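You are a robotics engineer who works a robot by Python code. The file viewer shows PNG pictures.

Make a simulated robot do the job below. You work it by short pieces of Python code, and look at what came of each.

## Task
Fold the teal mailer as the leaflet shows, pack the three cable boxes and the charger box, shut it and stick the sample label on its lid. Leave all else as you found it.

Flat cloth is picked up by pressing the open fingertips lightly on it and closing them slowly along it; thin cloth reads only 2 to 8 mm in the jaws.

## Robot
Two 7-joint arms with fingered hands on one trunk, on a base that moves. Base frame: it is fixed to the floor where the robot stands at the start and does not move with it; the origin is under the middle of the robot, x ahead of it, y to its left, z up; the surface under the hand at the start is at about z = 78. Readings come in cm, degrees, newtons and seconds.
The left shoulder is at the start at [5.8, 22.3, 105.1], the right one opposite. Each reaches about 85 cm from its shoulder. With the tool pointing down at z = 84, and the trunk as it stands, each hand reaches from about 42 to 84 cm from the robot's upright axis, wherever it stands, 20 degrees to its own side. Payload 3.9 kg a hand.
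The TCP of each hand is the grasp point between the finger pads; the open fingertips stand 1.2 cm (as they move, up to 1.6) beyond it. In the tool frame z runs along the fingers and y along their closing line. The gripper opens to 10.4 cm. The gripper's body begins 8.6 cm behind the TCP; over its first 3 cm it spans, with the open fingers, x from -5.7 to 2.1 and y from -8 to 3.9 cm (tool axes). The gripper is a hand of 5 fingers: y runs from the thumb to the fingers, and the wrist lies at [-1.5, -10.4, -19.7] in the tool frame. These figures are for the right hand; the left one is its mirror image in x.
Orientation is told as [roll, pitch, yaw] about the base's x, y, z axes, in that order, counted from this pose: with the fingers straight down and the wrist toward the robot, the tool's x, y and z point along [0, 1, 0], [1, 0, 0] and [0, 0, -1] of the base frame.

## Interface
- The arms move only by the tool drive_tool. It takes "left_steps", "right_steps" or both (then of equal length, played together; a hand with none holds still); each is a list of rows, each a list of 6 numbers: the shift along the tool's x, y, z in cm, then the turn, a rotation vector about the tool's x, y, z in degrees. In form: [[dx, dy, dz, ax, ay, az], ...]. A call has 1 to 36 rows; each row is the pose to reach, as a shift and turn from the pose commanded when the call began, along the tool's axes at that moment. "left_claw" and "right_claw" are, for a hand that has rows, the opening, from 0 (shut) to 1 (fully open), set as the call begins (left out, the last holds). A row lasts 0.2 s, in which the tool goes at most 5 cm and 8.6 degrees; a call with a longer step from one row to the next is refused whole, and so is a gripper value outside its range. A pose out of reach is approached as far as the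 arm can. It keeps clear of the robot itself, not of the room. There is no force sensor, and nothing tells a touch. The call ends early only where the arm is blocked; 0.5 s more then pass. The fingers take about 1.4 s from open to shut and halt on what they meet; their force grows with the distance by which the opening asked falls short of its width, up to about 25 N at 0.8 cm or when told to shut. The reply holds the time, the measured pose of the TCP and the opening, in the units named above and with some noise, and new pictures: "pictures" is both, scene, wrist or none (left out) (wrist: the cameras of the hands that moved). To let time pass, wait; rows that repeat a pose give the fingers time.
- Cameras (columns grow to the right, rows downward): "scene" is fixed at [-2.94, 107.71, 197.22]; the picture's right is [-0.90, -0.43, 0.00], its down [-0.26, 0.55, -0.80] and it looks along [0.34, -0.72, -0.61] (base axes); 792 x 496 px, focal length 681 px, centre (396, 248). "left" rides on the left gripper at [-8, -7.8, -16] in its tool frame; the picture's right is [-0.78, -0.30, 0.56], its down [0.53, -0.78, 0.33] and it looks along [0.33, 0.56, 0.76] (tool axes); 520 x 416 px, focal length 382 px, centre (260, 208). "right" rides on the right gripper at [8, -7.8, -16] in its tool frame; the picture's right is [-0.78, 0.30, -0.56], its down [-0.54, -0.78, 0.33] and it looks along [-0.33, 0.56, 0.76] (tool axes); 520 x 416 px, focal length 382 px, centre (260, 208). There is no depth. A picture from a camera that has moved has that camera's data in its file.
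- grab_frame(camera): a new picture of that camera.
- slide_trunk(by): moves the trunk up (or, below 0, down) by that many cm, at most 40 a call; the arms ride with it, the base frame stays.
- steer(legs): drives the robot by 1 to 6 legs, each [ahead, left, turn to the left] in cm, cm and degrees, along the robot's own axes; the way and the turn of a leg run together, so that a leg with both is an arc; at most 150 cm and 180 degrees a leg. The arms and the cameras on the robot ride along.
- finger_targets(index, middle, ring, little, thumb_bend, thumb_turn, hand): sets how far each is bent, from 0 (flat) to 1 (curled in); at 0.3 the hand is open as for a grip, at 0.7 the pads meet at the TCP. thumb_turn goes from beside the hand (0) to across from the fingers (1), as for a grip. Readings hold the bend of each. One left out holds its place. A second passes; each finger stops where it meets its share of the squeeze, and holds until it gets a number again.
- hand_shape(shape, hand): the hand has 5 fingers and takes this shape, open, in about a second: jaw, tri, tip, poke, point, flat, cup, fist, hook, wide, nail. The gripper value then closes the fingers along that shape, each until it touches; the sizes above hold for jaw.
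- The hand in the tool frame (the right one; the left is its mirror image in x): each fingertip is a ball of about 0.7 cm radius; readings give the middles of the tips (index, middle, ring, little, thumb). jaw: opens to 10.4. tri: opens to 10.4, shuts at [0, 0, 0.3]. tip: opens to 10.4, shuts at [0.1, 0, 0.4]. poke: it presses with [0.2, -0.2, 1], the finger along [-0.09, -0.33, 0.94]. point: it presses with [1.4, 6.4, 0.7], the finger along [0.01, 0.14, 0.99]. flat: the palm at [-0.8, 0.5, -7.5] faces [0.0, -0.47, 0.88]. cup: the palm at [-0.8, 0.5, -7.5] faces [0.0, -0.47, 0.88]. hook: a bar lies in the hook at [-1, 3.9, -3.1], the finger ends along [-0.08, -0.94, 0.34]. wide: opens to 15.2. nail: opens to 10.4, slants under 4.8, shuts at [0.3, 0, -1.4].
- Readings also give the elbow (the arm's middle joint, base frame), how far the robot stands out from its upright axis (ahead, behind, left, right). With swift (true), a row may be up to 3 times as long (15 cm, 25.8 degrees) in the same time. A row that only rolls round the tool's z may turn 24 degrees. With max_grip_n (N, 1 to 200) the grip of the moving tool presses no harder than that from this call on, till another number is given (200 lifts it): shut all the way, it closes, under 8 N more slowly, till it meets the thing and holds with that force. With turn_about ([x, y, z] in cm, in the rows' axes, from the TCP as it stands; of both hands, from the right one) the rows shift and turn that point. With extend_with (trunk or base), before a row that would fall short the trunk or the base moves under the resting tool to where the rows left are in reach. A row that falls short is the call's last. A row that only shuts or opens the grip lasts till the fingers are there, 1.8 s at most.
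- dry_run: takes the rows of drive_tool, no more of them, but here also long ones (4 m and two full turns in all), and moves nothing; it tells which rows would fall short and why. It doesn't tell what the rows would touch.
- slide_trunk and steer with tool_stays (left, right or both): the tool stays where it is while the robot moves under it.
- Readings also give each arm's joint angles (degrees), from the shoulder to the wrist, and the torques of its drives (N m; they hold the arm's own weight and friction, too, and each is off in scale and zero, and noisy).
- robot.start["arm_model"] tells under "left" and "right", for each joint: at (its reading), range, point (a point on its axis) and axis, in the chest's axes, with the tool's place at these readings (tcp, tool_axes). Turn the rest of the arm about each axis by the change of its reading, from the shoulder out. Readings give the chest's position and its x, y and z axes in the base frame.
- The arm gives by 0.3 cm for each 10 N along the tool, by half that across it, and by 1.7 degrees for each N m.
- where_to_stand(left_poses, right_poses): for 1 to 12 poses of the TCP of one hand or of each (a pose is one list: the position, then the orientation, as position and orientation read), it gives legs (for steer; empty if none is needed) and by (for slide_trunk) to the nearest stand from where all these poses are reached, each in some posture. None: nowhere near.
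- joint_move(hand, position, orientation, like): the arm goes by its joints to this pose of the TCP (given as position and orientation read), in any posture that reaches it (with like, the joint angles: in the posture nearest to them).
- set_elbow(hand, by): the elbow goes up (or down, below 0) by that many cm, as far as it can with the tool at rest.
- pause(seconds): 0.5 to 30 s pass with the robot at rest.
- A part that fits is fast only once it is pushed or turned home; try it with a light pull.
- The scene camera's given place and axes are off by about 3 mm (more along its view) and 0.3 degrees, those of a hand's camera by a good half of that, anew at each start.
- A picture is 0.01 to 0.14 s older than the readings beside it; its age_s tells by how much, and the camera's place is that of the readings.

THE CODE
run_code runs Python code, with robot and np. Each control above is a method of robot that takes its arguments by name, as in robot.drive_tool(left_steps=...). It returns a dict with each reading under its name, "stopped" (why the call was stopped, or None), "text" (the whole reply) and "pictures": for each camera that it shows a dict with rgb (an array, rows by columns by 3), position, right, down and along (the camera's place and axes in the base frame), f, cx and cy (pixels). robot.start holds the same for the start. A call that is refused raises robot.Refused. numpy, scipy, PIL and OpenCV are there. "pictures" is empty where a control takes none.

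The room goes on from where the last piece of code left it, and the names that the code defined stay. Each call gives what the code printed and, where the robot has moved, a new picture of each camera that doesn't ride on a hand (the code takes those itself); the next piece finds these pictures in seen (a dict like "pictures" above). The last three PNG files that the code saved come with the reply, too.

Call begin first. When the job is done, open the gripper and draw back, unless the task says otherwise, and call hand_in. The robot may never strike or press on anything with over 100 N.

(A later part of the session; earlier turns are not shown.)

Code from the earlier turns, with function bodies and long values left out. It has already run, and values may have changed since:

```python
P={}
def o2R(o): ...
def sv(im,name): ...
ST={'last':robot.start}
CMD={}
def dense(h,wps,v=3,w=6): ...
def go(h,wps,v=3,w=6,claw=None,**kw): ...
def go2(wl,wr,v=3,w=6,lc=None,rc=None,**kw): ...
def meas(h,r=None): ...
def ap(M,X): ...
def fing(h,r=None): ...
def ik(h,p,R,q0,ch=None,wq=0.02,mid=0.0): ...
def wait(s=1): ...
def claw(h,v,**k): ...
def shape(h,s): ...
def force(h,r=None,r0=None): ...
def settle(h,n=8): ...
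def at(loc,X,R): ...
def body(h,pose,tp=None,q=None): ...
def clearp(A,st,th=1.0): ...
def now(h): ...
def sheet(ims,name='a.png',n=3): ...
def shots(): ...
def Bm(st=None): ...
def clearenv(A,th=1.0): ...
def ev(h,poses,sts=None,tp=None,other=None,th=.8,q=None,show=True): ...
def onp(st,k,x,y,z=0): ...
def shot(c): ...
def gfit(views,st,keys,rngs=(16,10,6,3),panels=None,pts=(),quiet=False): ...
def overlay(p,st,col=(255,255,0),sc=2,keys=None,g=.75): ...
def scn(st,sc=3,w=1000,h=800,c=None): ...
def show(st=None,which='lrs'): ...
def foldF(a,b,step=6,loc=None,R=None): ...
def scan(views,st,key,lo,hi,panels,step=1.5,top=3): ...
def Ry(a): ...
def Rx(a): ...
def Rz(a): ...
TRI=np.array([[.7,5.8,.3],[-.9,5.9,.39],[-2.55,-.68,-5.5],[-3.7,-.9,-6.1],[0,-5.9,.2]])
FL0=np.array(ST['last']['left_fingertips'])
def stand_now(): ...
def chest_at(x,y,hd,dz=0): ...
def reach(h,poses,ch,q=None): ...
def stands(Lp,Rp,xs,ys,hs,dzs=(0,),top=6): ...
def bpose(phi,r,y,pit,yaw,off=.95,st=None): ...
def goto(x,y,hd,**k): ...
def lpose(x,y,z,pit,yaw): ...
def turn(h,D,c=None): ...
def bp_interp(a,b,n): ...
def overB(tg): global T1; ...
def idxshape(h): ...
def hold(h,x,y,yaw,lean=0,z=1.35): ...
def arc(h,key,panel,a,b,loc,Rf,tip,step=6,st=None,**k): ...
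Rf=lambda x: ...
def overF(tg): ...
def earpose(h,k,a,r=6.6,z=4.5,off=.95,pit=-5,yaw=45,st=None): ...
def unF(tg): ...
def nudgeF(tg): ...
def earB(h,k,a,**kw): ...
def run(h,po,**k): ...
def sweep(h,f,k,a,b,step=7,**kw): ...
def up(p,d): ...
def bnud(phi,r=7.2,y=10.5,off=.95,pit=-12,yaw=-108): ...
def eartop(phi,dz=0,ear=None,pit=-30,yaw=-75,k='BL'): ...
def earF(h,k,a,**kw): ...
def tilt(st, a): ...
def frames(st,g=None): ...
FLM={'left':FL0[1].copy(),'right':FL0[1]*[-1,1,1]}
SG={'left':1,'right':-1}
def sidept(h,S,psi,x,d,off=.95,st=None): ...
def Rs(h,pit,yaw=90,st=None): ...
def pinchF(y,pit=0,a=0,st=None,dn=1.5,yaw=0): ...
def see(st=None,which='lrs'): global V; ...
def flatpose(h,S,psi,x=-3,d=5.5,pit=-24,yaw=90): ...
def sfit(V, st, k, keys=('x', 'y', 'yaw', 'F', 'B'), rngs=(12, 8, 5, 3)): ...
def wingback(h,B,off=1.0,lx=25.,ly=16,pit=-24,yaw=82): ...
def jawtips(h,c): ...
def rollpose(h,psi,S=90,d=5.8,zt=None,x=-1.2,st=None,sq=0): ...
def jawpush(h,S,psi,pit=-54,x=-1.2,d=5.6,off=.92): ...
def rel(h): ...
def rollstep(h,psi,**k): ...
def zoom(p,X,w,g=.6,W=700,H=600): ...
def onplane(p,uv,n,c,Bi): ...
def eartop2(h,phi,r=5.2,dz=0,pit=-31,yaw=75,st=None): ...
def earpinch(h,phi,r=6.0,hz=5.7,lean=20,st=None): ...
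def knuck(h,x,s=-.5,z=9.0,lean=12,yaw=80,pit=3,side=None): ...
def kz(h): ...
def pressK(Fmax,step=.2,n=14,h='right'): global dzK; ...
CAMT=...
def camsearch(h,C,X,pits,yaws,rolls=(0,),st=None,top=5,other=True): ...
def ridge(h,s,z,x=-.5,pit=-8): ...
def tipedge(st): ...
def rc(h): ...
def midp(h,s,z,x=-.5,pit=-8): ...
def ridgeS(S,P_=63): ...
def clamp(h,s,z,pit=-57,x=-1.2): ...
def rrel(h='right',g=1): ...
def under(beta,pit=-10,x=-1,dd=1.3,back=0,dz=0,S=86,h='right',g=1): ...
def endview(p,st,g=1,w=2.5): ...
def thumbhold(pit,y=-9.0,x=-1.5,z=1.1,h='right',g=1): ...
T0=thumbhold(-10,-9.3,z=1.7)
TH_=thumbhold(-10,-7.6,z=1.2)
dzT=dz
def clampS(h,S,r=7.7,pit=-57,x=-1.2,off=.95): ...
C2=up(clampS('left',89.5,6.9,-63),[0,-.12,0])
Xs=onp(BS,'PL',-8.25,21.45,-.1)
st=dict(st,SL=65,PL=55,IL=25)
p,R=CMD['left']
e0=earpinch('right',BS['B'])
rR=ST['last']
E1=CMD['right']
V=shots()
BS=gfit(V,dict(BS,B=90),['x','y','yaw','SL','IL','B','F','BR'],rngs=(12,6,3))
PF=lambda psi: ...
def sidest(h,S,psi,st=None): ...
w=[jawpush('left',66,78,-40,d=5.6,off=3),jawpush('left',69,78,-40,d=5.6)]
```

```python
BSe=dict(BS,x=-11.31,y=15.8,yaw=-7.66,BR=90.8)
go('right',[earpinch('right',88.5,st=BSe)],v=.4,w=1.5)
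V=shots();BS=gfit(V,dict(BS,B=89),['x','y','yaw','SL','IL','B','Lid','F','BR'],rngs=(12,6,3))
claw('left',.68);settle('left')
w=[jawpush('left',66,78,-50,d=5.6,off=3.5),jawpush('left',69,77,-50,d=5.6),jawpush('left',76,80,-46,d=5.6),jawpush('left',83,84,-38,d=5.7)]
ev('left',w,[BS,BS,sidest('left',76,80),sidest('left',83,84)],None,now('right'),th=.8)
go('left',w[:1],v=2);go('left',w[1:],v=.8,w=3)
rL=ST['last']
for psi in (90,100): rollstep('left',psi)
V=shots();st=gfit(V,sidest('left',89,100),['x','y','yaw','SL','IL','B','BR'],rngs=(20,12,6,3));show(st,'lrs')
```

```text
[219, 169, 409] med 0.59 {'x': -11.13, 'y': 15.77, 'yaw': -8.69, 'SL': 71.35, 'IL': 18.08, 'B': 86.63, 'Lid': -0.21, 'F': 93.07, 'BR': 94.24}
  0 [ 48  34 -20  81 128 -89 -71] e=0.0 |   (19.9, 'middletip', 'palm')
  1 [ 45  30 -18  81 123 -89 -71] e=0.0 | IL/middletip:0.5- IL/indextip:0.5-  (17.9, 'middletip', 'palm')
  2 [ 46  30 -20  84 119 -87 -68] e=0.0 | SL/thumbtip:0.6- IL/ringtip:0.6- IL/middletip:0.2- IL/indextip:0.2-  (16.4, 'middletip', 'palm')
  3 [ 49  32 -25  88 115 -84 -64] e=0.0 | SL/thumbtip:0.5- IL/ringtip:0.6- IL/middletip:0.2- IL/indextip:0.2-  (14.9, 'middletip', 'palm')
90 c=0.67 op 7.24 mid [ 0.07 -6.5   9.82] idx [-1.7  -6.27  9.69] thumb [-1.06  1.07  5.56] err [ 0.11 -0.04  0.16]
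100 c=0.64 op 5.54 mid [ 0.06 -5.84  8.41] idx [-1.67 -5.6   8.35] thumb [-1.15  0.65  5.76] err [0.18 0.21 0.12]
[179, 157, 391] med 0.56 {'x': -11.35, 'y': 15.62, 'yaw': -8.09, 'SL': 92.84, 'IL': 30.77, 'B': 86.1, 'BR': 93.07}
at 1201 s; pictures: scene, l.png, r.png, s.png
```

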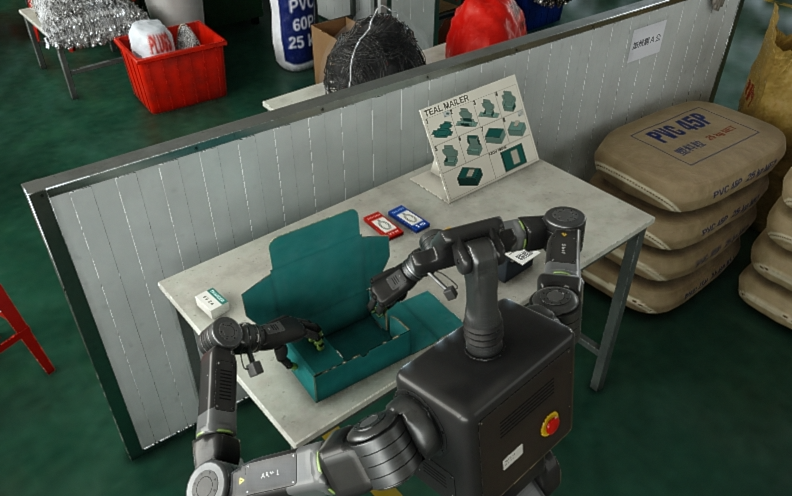

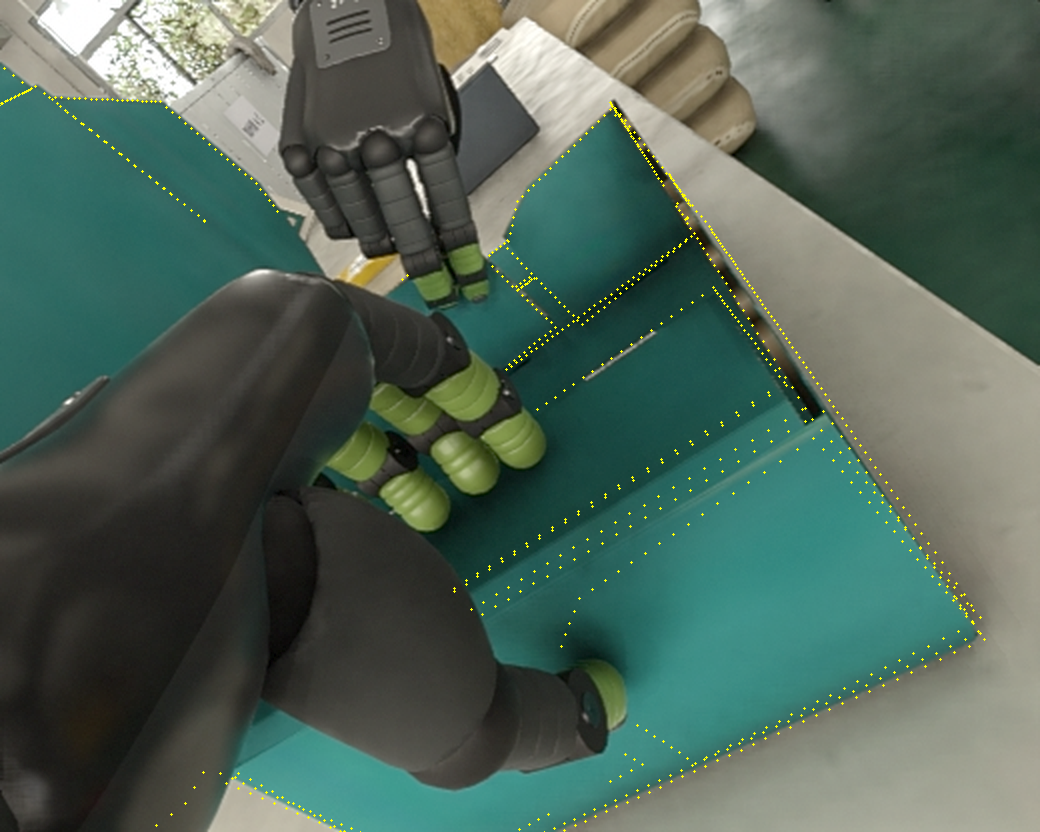

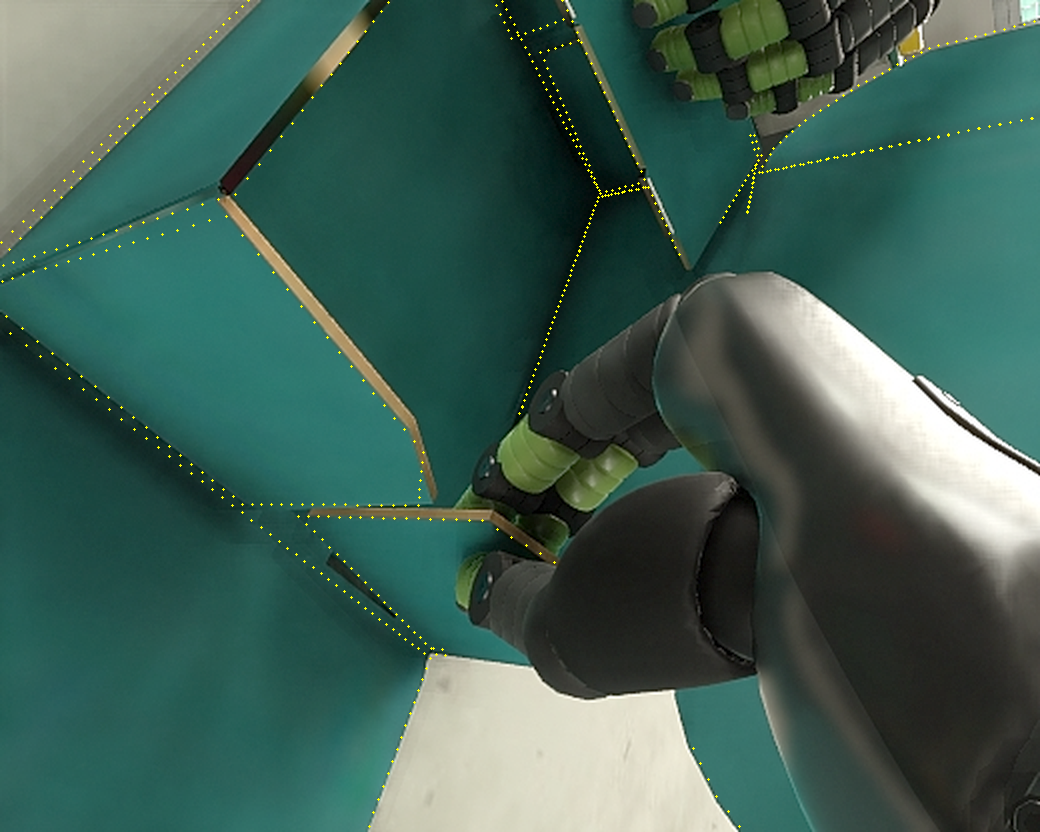

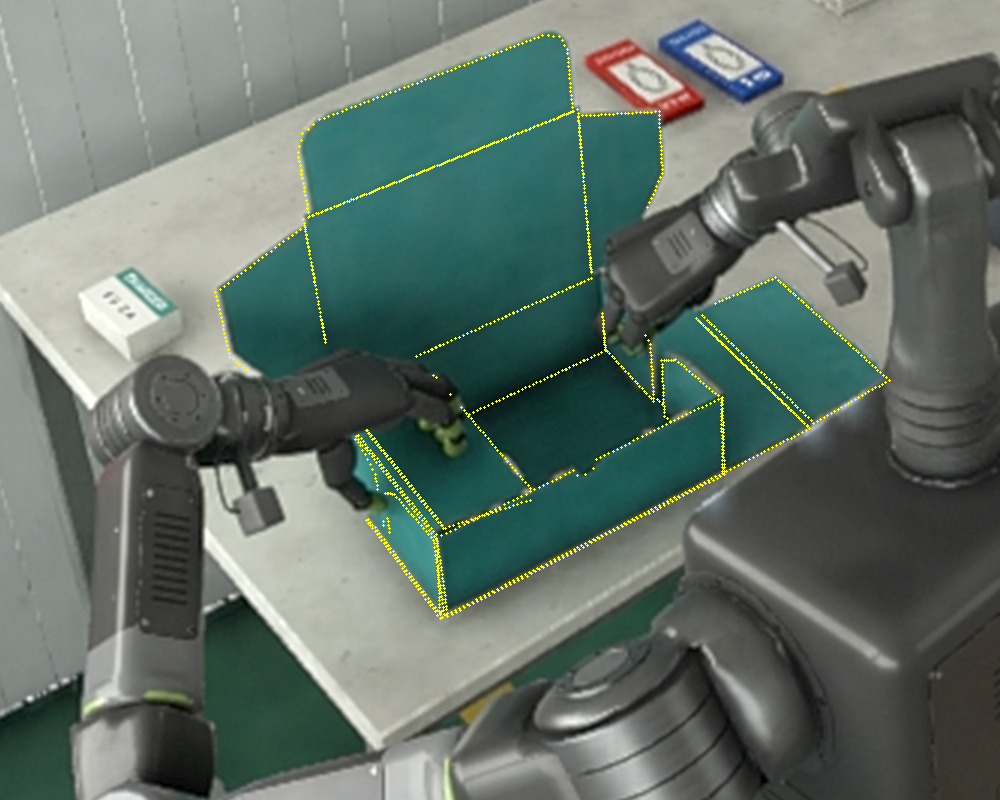

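```python
go('right',[earpinch('right',90,st=BSe)],v=.4,w=1.5)
BS.update({k:st[k] for k in ('x','y','yaw','BR')})
for psi in (112,124,136,146,156):
    rollstep('left',psi);f=force('left',None,rL);print('   F',f)
    if np.linalg.norm(f)>12: break
V=shots();st=gfit(V,dict(sidest('left',90,156),B=88),['x','y','yaw','SL','IL','B','BR'],rngs=(20,12,6,3));show(st,'lr');print(tipedge(st))
```

```text
112 c=0.59 op 6.07 mid [-0.22 -6.46  7.3 ] idx [-1.86 -6.32  7.34] thumb [-1.23  1.    5.15] err [-0.04  0.01  0.03]
   F [-1.88 -0.22  1.55]
124 c=0.54 op 5.05 mid [-0.06 -5.88  6.23] idx [-1.69 -5.78  6.12] thumb [-1.1   0.5   5.06] err [ 0.1  -0.03  0.14]
   F [-2.92  3.83  4.48]
136 c=0.47 op 4.55 mid [ 0.01 -5.31  4.89] idx [-1.71 -5.3   4.85] thumb [-1.14  0.59  4.51] err [ 0.06 -0.08  0.05]
   F [-3.23 -0.83  2.69]
146 c=0.40 op 3.72 mid [-0.   -4.37  4.3 ] idx [-1.62 -4.27  4.3 ] thumb [-1.19  0.32  4.25] err [0.15 0.03 0.09]
   F [-2.74  1.43  4.42]
156 c=0.32 op 3.11 mid [-0.19 -3.71  3.51] idx [-1.85 -3.66  3.4 ] thumb [-1.33  0.55  3.8 ] err [-0.07  0.02  0.02]
   F [-3.76 -0.2   2.75]
[109, 137, 335] med 0.65 {'x': -11.32, 'y': 15.37, 'yaw': -7.91, 'SL': 90.75, 'IL': 58.02, 'B': 87.46, 'BR': 94.5}
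[ 0.   -4.02  0.89]
at 1207 s; pictures: scene, l.png, r.png
```

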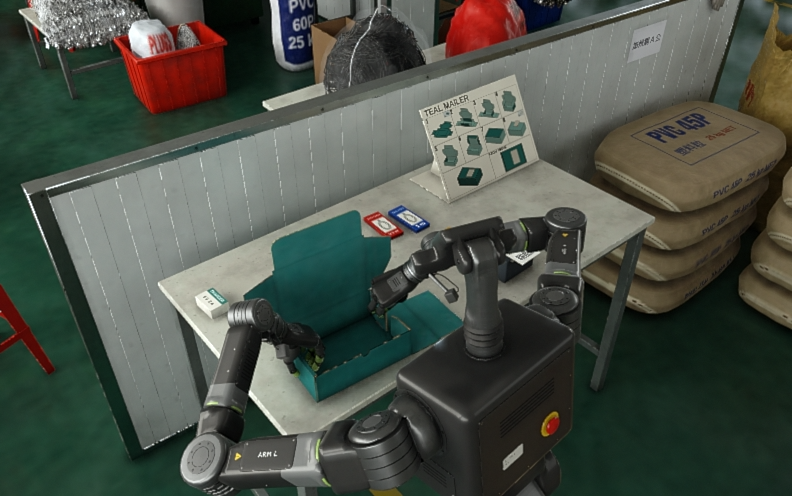

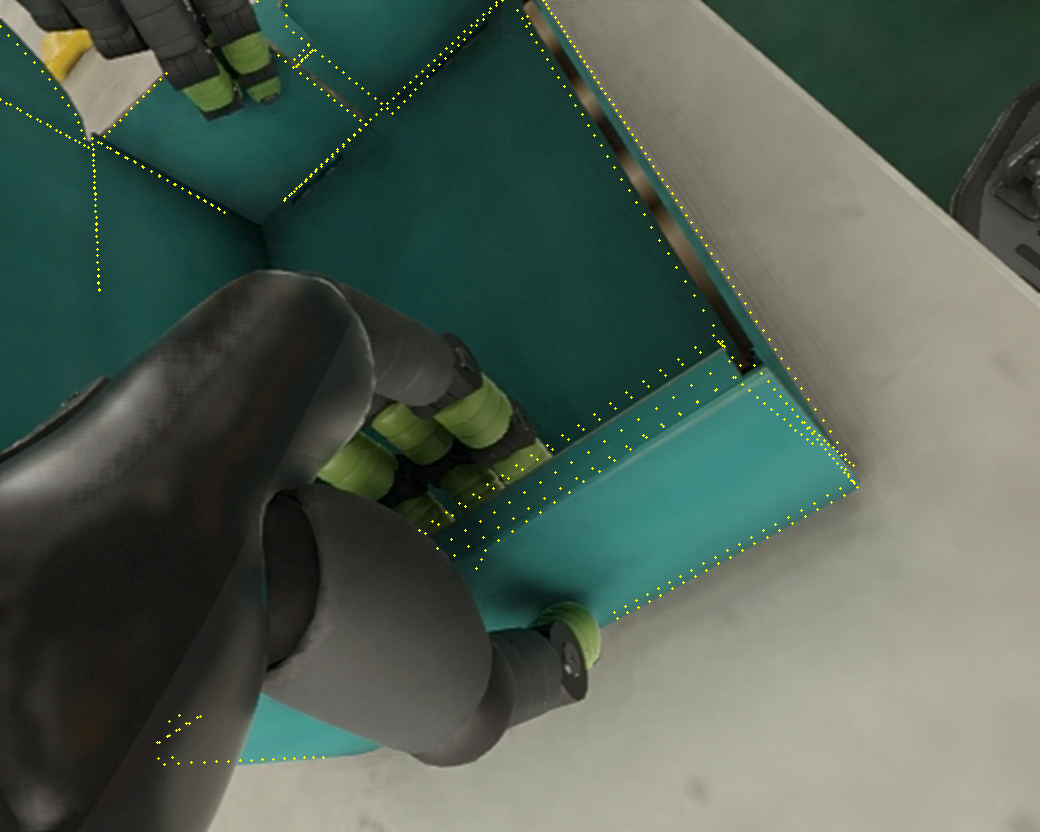

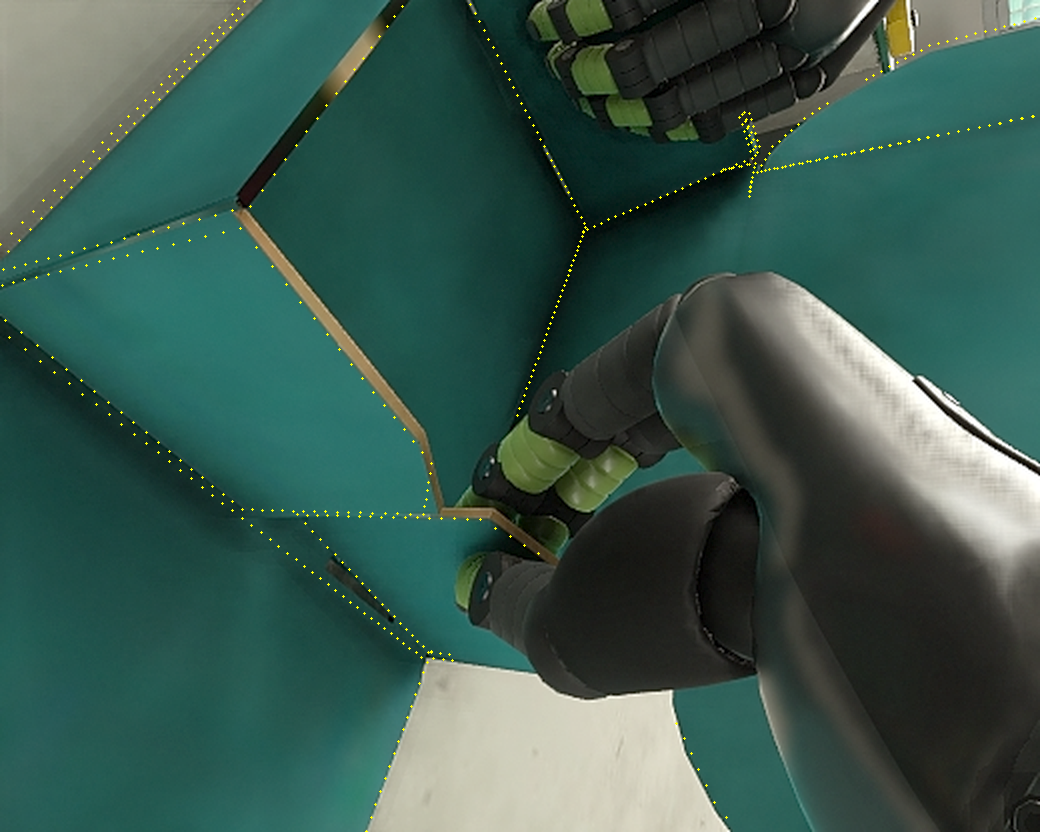

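```python
BS.update({k:st[k] for k in ('x','y','yaw','BR','B')})
for psi in (164,170,176,180):
    rollstep('left',psi,d=6.1,zt=np.interp(psi,[156,180],[3.4,2.4]));f=force('left',None,rL);print('   F',f)
    if np.linalg.norm(f)>14: break
claw('left',0,max_grip_n=25);wait(.6);print(rel('left'));fing('left')
V=shots();z1=zoom(P['right'],ap(Bm(),[3,12,2]),14,.45,1000,600)
claw('left',.4);wait(.8);print(rel('left'))
V=shots();z2=zoom(P['right'],ap(Bm(),[3,12,2]),14,.45,1000,600)
sheet([z1,z2],'a.png',1);show(dict(BS,SL=90,PL=90,IL=90),'l')
```

```text
164 c=0.26 op 2.73 mid [-0.22 -2.96  2.92] idx [-1.83 -2.85  2.96] thumb [-1.26  0.82  3.26] err [0.01 0.23 0.08]
   F [-3.42  1.14  3.08]
170 c=0.20 op 2.46 mid [-0.1  -2.64  2.74] idx [-1.74 -2.55  2.76] thumb [-1.11  0.56  3.12] err [0.08 0.01 0.09]
   F [-3.95  0.32  2.52]
176 c=0.14 op 1.99 mid [-0.12 -2.03  2.91] idx [-1.75 -1.93  2.94] thumb [-1.28  0.4   3.09] err [-0.04  0.    0.21]
   F [-3.57  2.08  4.85]
180 c=0.10 op 1.39 mid [-0.23 -1.61  2.8 ] idx [-1.66 -1.46  2.83] thumb [-1.24  0.32  3.12] err [ 0.01 -0.05  0.33]
   F [-4.66 -1.1   5.61]
[[-1.78 -1.42  2.73]
 [-0.16 -1.53  2.79]
 [ 1.66 -1.59  3.09]
 [ 3.15 -1.56  4.26]
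 [-1.11  0.38  2.94]]
left jaw op 1.07 bend [0.68, 0.67, 0.67, 0.67, 0.68, 1.0] tips [[-0.66, 1.12, 0.34], [0.96, 1.23, 0.28], [2.78, 1.3, -0.02], [4.27, 1.31, -1.19], [0.01, -0.67, 0.05]]
[[-1.63 -3.15  2.61]
 [ 0.01 -3.03  2.65]
 [ 1.68 -3.09  2.96]
 [ 3.23 -3.19  4.22]
 [-1.08  2.61  2.42]]
at 1215 s; pictures: scene, a.png, l.png
```

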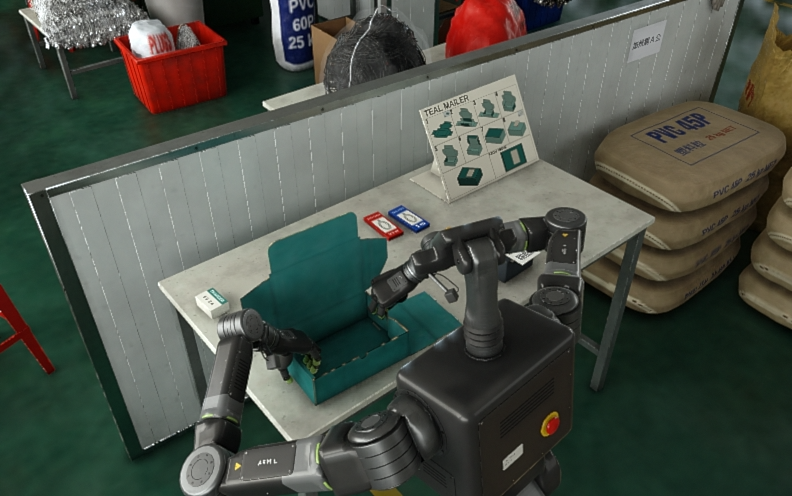

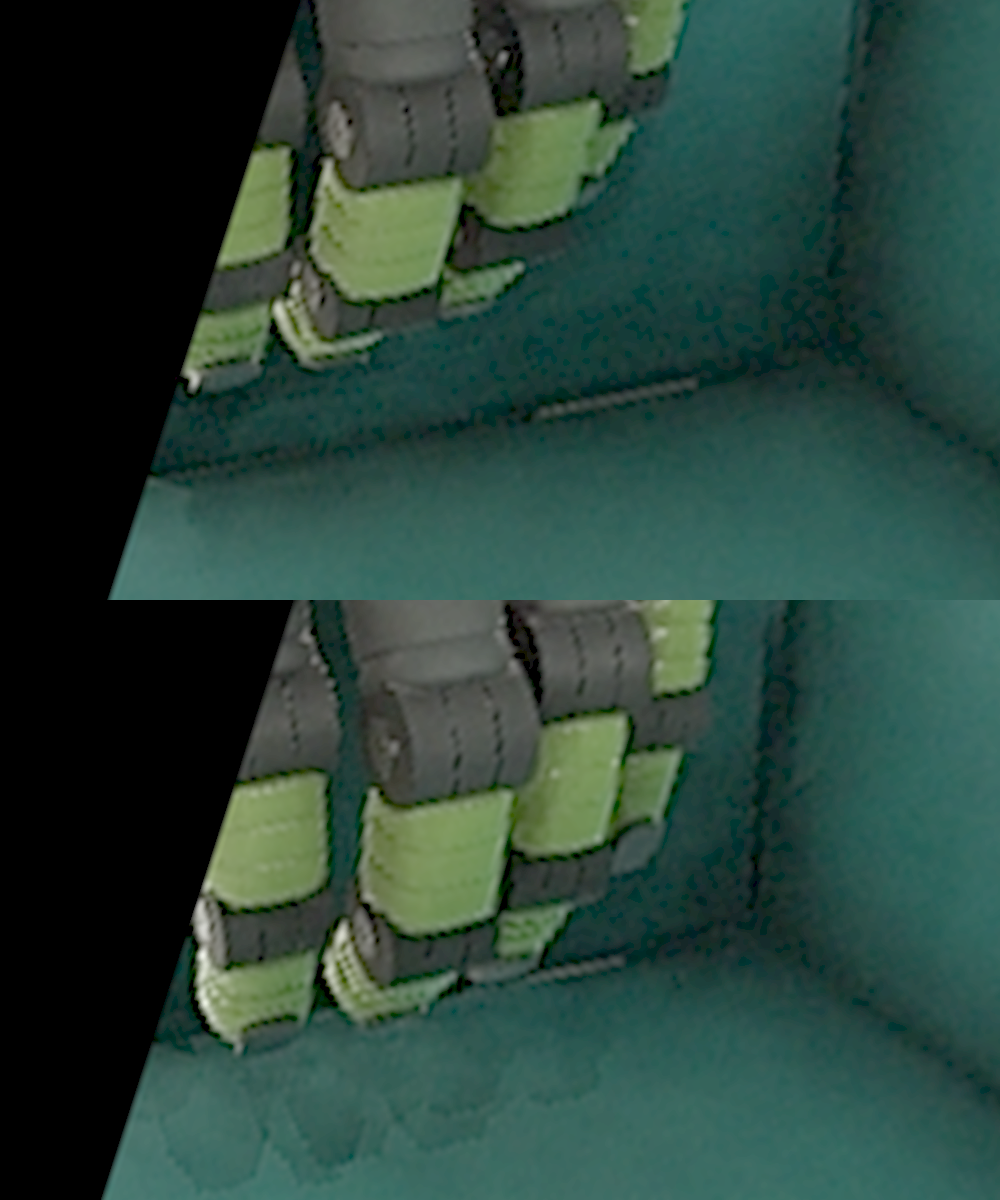

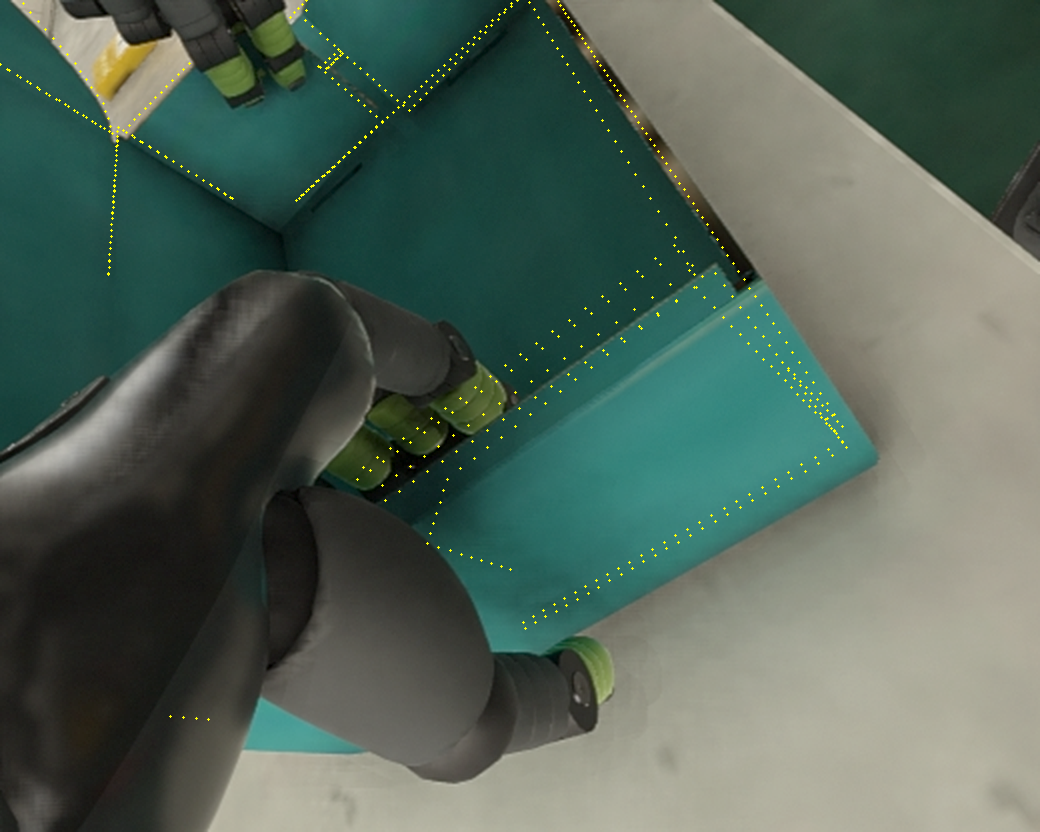

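```python
claw('left',.55)
p,R=CMD['left'];go('left',[(p+[0,0,9],R),(p+[0,14,13],R)],v=2)
claw('right',.3,max_grip_n=200);wait(.6)
p,R=CMD['right'];go('right',[(p+[-1,0,3.5],R),(p+[-3,3,8],R)],v=1.5)
V=shots();BS=gfit(V,dict(BS,SL=90,PL=90,IL=90,B=86,y=15.8,x=-11.8,yaw=-6),['x','y','yaw','SL','IL','B','Lid','F','BR','FR'],rngs=(25,16,10,6,3));show(BS,'rs');print(tipedge(BS))
sv(zoom(P['right'],ap(Bm(),[0,12,3]),20,.45,1200,700),'a.png')
```

```text
[212, 242, 421] med 0.58 {'x': -11.42, 'y': 15.8, 'yaw': -8.21, 'SL': 91.86, 'IL': 90.85, 'B': 85.82, 'Lid': -1.77, 'F': 92.77, 'BR': 91.86, 'FR': 91.17}
[-0.   -0.72  0.3 ]
at 1223 s; pictures: scene, r.png, s.png, a.png
```

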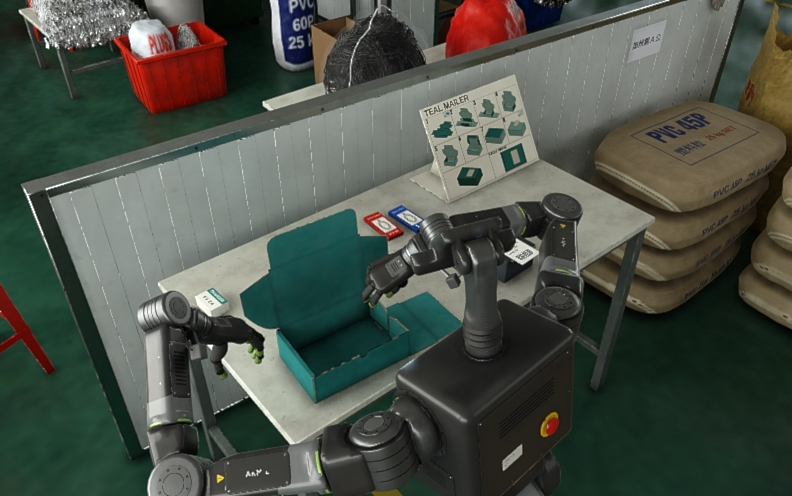

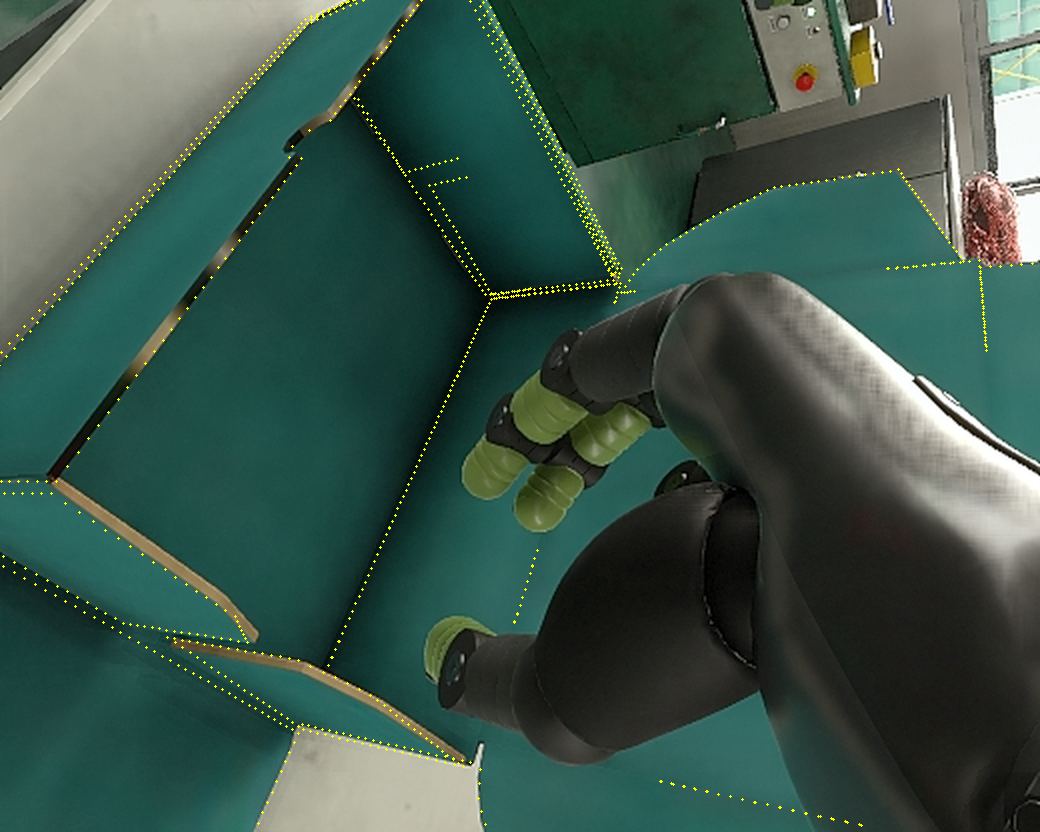

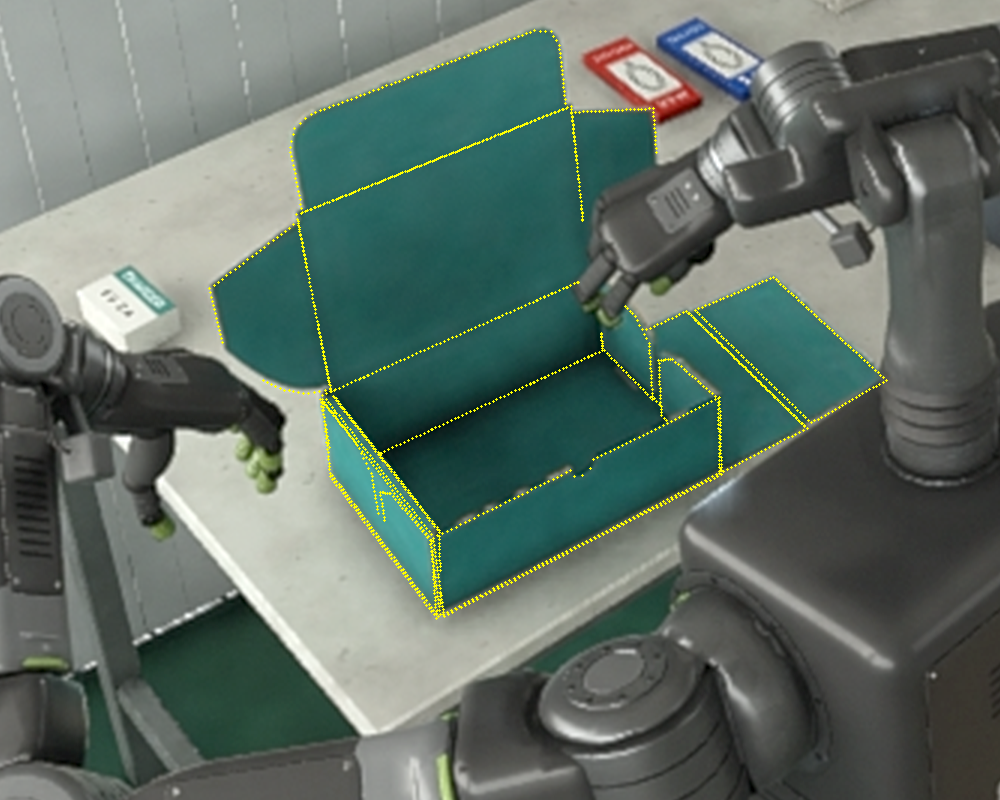

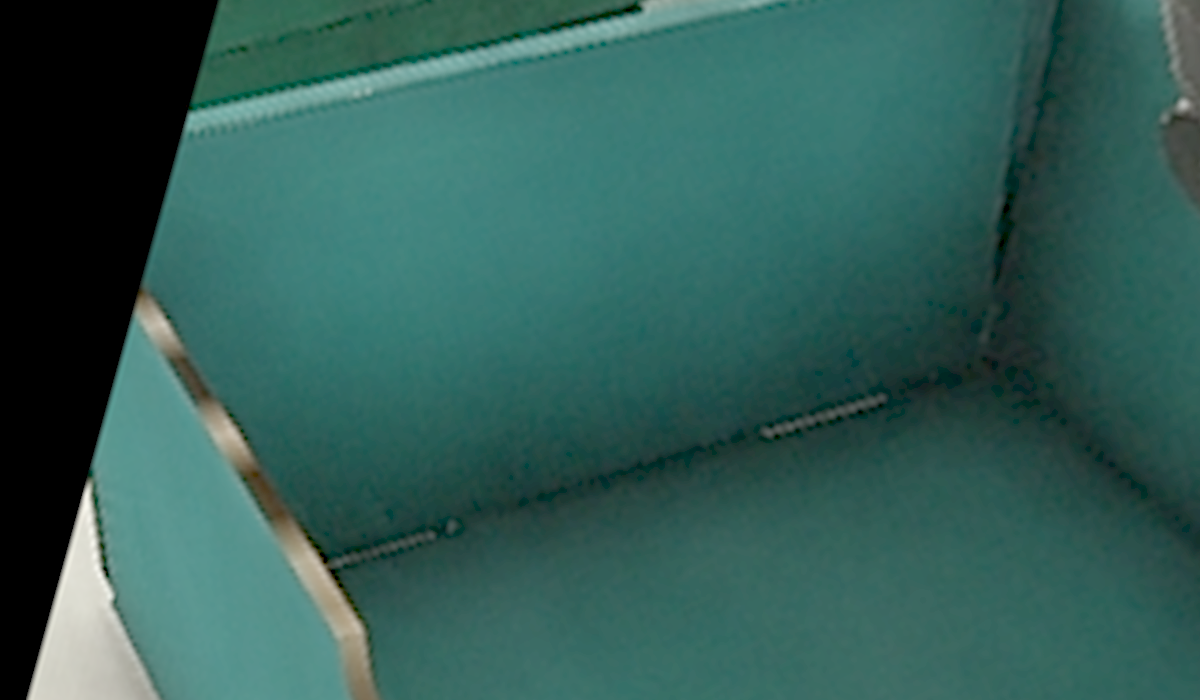

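```python
R=o2R([0,-40,-30]);Xs=onp(BS,'PL',-8.25,21.45,-.1);p=Xs+[-10,6,7]-R@CAMT['left'][0]
w=[(p+[0,5,5],R),(p,R)]
bad=[clearp(body('left',q_),BS,1.)+clearenv(body('left',q_),1.5) for q_ in dense('left',w,3,8)];print([b for b in bad if b])
if not any(bad):
    go('left',w,w=8);V=shots();sv(endview(P['left'],BS),'a.png')
```

```text
[]
at 1226 s; pictures: scene, a.png
```

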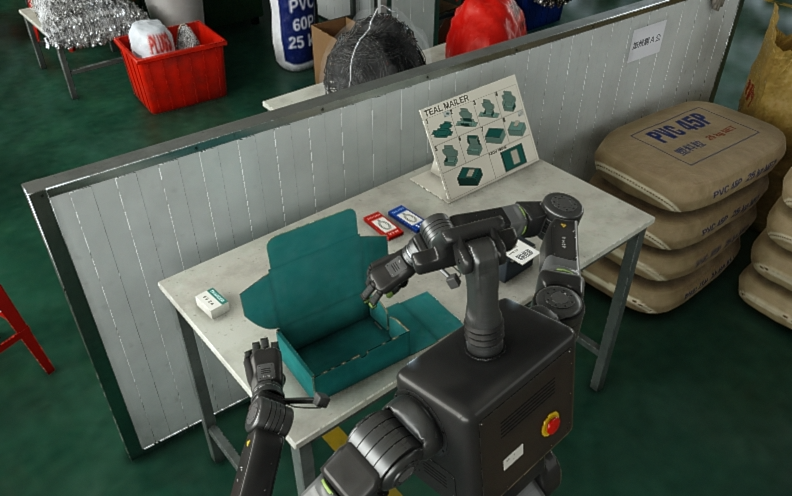

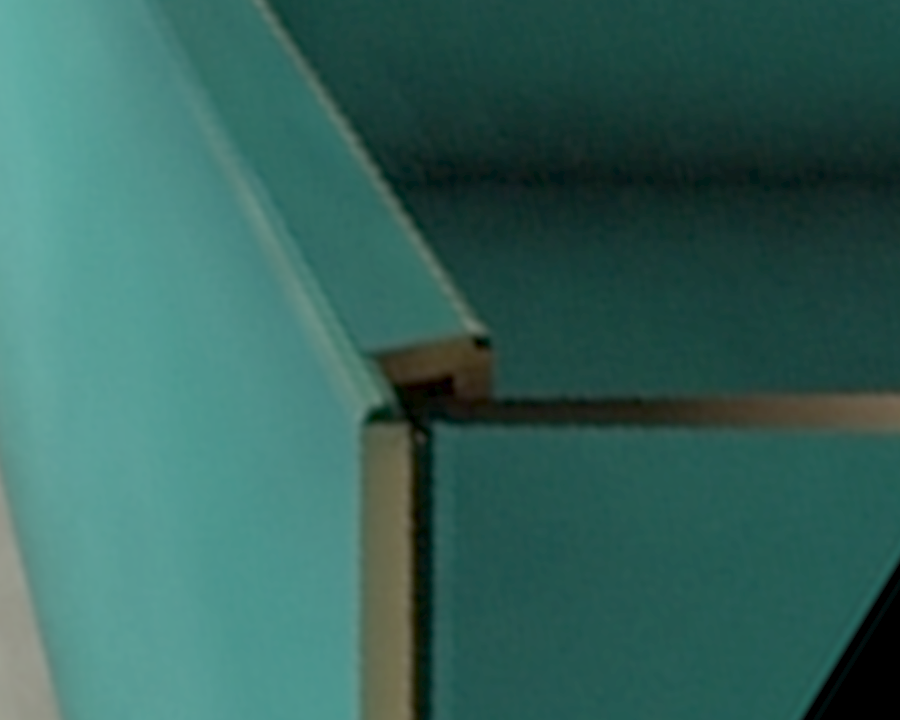

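```python
VL=CMD['left']
go('left',[up(VL,[0,5,6])],v=3);claw('left',.22,max_grip_n=200);settle('left')
def spinepress(h,F=20,s=-.5,pit=-35):
    C=clamp(h,s,9.4,pit)
    go(h,[up(C,[0,SG[h]*3,3]),up(C,[0,0,1.2])],v=2,w=8)
    r0=go(h,[up(C,.5)],v=.4)
    for dz in np.arange(-.2,2.4,.25):
        go(h,[up(C,-dz)]);f=force(h,None,r0);t=rel(h);print('%.2f'%dz,t[0],t[1],f)
        if f[2]>F: break
    go(h,[up(C,.6)],v=.6);go(h,[up(C,[0,SG[h]*3,4])],v=2)
spinepress('left')
go('left',[up(VL,[0,5,6]),VL],w=8)
V=shots();BS=gfit(V,BS,['x','y','yaw','SL','B','Lid','F','BR','FR'],rngs=(12,6,3))
sheet([endview(P['left'],BS),zoom(P['right'],ap(Bm(),[0,12,2]),16,.45,900,720)],'a.png',2)
```

```text
-0.20 [-1.85 -0.53  9.77] [-0.01 -0.39  9.73] [0.39 0.34 0.72]
0.05 [-1.85 -0.6   9.42] [-0.01 -0.45  9.38] [0.32 1.06 0.48]
0.30 [-1.85 -0.63  9.24] [-0.09 -0.55  9.33] [-0.17  1.2   2.66]
0.55 [-1.77 -0.62  9.2 ] [-0.01 -0.54  9.29] [0.12 1.15 5.62]
0.80 [-1.64 -0.45  9.21] [ 0.16 -0.55  9.28] [0.12 1.34 9.34]
1.05 [-1.68 -0.43  9.19] [ 0.12 -0.53  9.27] [ 0.34  1.5  13.56]
1.30 [-1.63 -0.44  9.16] [ 0.17 -0.53  9.24] [ 0.36  0.51 17.55]
1.55 [-1.62 -0.35  9.1 ] [ 0.06 -0.67  9.18] [-0.02  1.01 19.84]
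1.80 [-1.77 -0.54  9.16] [-0.05 -0.64  9.2 ] [ 0.15  0.82 22.41]
[78, 220, 375] med 0.60 {'x': -11.43, 'y': 16.34, 'yaw': -7.93, 'SL': 92.27, 'B': 85.84, 'Lid': -1.87, 'F': 92.7, 'BR': 90.34, 'FR': 91.93}
at 1246 s; pictures: scene, a.png
```

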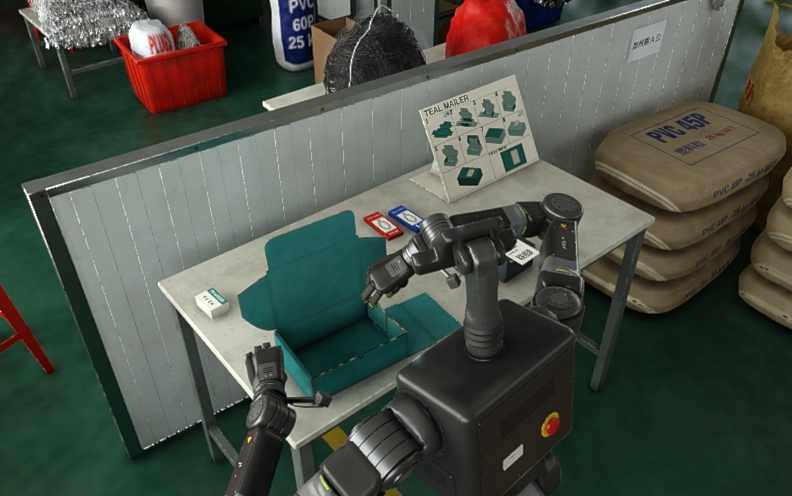

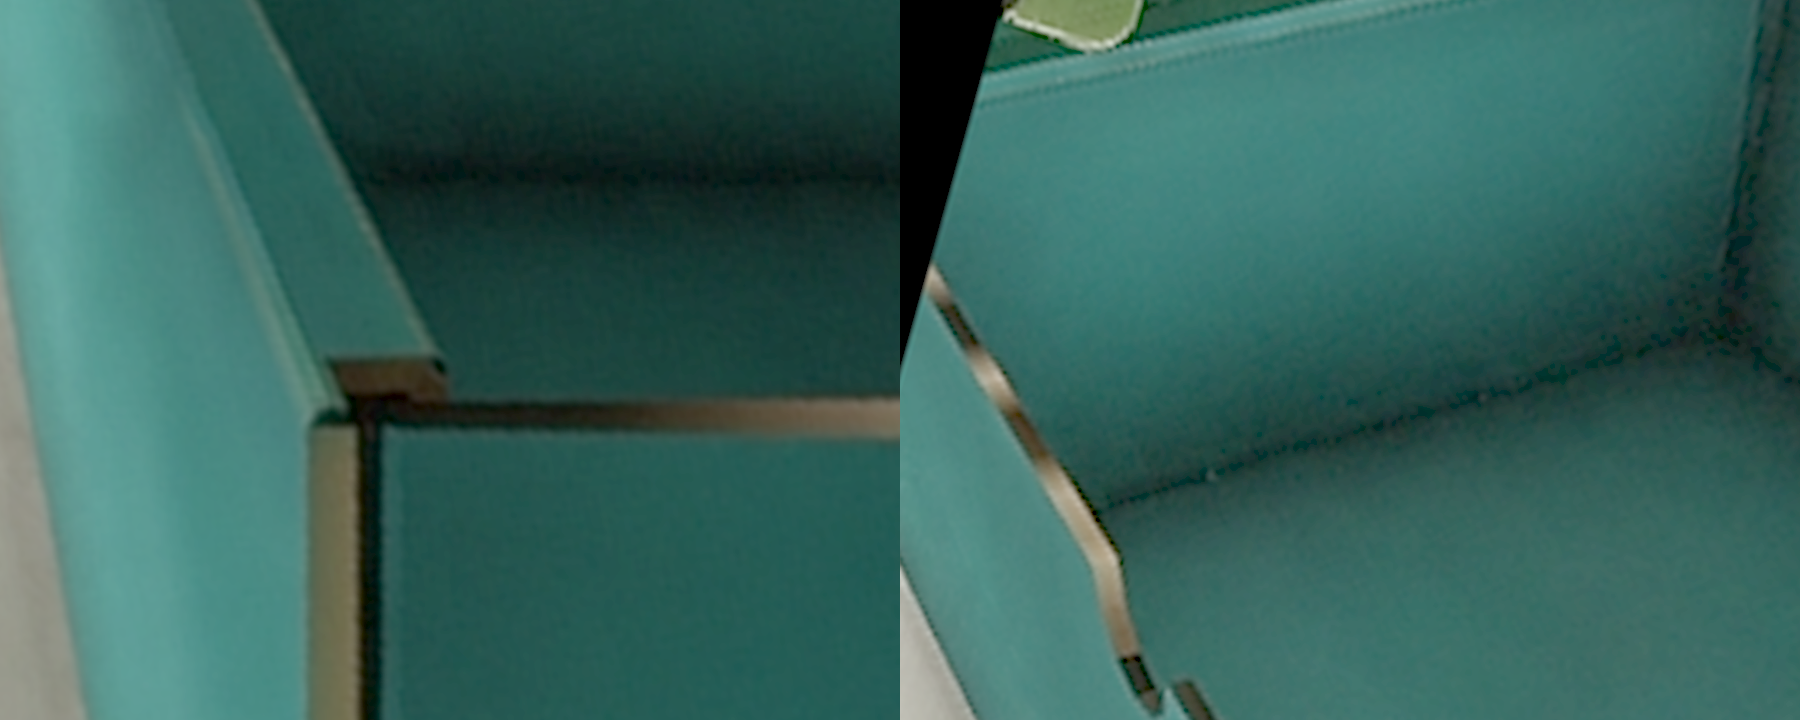

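```python
BS.update(SL=90,PL=90,IL=90,F=91,Lid=-1.5,BL=90,FL=90)
FR0=FL0*[-1,1,1];TRIL=TRI*[-1,1,1]
def sidest0(h,S,psi,st=None):
    k='L' if h=='left' else 'R'
    return dict(st or BS,**{'S'+k:S,'P'+k:psi/2,'I'+k:psi/2})
PF=lambda psi: float(np.interp(psi,[0,55,120,150,170,180],[0,28,88,94,84,80]))
for y in (-3.5,-6):
    print(y,ev('left',[up(pinchF(y),5),pinchF(y),pinchF(y,a=14)],[BS,BS,tilt(BS,14)],TRIL))
for pit,yaw in ((-24,70),(-14,90),(-14,78),(-18,80)):
    ps=[at(FLM['right'],ap(Bm(),[-4.5,-32.3,1.5]),Rs('right',pit,yaw)),at(FLM['right'],ap(Bm(),[-4.5,-26.6,1.45]),Rs('right',pit,yaw))]
    sts=[tilt(BS,14)]*2
    for S,psi in ((20,20),(45,28),(92,40)):
        ps.append(flatpose('right',S,psi,-2,5.3,pit,yaw));sts.append(sidest('right',S,psi))
    print(pit,yaw,ev('right',ps,sts,FR0,th=2.5,show=False))
    q=np.array(ST['last']['right_joint angles'])
    for po in ps[:3]:
        q,e,pts=ik('right',po[0],po[1],q,mid=.03);print('   ',np.round(q),clearenv(body('right',po,FR0,q),3).replace('table/','t/'))
```

```text
0 [  98   12  -81  126   58 -106   99] e=0.0 |   
  1 [ 99  13 -92 127  53 -98 104] e=0.0 |   
  2 [107  14 -89 118  68 -92  96] e=0.0 |   
-3.5 (0.0003451157486724768, 9.112397355066719)
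  0 [  99    7  -82  123   58 -106  100] e=0.0 |   
  1 [100   8 -93 123  54 -98 106] e=0.0 |   
  2 [108   9 -90 115  69 -92  97] e=0.0 |   
-6 (0.0003643093163565311, 8.826756647860975)
-24 70 (0.07457822053580665, 0.5)
    [  95.  101. -123.  100.  164.  -51. -115.] t/thumb:1.8 t/little:1.7 t/littletip:0.8 t/indextip:0.3 t/middle:1.4 t/middletip:0.8 t/ringtip:0.7 t/index:1.9 t/wrist:2.6 t/ring:1.8 printer/palm:1.1 printer/wrist:2.2
    [  91.   98. -120.  109.  164.  -40. -113.] t/thumb:1.6 t/little:1.6 t/littletip:0.7 t/indextip:0.3 t/middle:1.3 t/middletip:0.8 t/ringtip:0.6 t/index:1.8 t/wrist:2.5 t/ring:1.7
    [  87.   99. -107.  111.  157.  -42. -101.] printer/wrist:2.0
-14 90 (2.237168071541913e-05, 17.41305951987883)
    [  68.   90.  -85.   89.  147.  -68. -107.] t/little:2.5 t/littletip:1.4 t/indextip:0.5 t/middle:1.7 t/middletip:0.8 t/ringtip:0.9 t/index:2.2 t/ring:2.2 printer/cam:1.5 printer/thumb:1.6 printer/forearm:0.8 printer/palm:-0.5 printer/wrist:-2.8
    [  58.   89.  -75.   98.  143.  -60. -100.] t/little:2.5 t/littletip:1.3 t/indextip:0.5 t/middle:1.6 t/middletip:0.8 t/ringtip:0.8 t/index:2.2 t/ring:2.1 printer/cam:1.7 printer/forearm:0.8 printer/wrist:-0.6
    [ 57.  87. -63.  98. 140. -66. -91.] 
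-14 78 (1.2617433780398157e-05, 14.911923129717565)
    [  77.   98.  -98.   99.  149.  -56. -103.] t/little:2.5 t/littletip:1.4 t/indextip:0.5 t/middle:1.7 t/middletip:0.8 t/ringtip:0.9 t/index:2.2 t/ring:2.2 printer/forearm:2.6 printer/palm:-0.2 printer/wrist:-0.6
    [ 70.  96. -92. 108. 146. -46. -96.] t/little:2.5 t/littletip:1.3 t/indextip:0.5 t/middle:1.6 t/middletip:0.8 t/ringtip:0.8 t/index:2.2 t/ring:2.1 printer/forearm:2.1 printer/wrist:0.9
    [ 69.  95. -81. 108. 142. -51. -86.] 
-18 80 (1.8643887032836212e-05, 8.315279289834734)
    [  73.   95.  -97.   95.  156.  -59. -110.] t/little:2.2 t/littletip:1.1 t/indextip:0.4 t/middle:1.5 t/middletip:0.8 t/ringtip:0.8 t/index:2.1 t/ring:2.0 printer/forearm:1.0 printer/palm:-0.7 printer/wrist:-1.1 printer/thumb:3.0
    [  66.   94.  -90.  104.  153.  -49. -105.] t/little:2.1 t/littletip:1.1 t/indextip:0.4 t/middle:1.5 t/middletip:0.8 t/ringtip:0.7 t/index:2.0 t/ring:2.0 printer/forearm:0.4 printer/wrist:-0.7
    [ 65.  94. -80. 105. 149. -53. -94.] printer/wrist:2.4
at 1246 s; pictures: none, as the robot has not moved
```

```python
B2=dict(BS,x=-10.8,y=20.5,yaw=-3)
BSold=BS;BS=B2
Lp=[up(pinchF(2.7,st=BSold),5),pinchF(2.7,st=BSold),pinchF(2.7),pinchF(2.7,a=14)]
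Rp=[at(FLM['right'],ap(Bm(),[-4.5,-32,1.5]),Rs('right',-6,88)),at(FLM['right'],ap(Bm(),[-4.5,-27.6,1.45]),Rs('right',-6,88)),flatpose('right',45,28,-2,5.3,-16),flatpose('right',92,40,-1,5.3,-24)]+[rollpose('right',psi)[0] for psi in (60,100,140,180)]
BS=BSold
stands(Lp,Rp,(-58,-62,-66),(14,18,22,26),(-8,0,8))
for po in Rp[:3]: print(clearenv(body('right',po,FR0),4).replace('table/','t/'))
```

```text
(27.4, -66, 18, 8, 0, 27, 30)
(25.7, -66, 14, 8, 0, 26, 34)
(25.1, -66, 22, 8, 0, 27, 25)
(24.2, -62, 22, 8, 0, 24, 24)
(23.6, -62, 26, 8, 0, 24, 24)
(22.9, -66, 22, 0, 0, 24, 23)
t/little:3.1 t/littletip:1.9 t/indextip:0.7 t/middle:1.9 t/middletip:0.8 t/ringtip:1.0 t/index:2.5 t/ring:2.5 printer/wrist:1.5
t/little:3.1 t/littletip:1.8 t/indextip:0.7 t/middle:1.8 t/middletip:0.8 t/ringtip:0.9 t/index:2.4 t/ring:2.4
at 1246 s; pictures: none, as the robot has not moved
```

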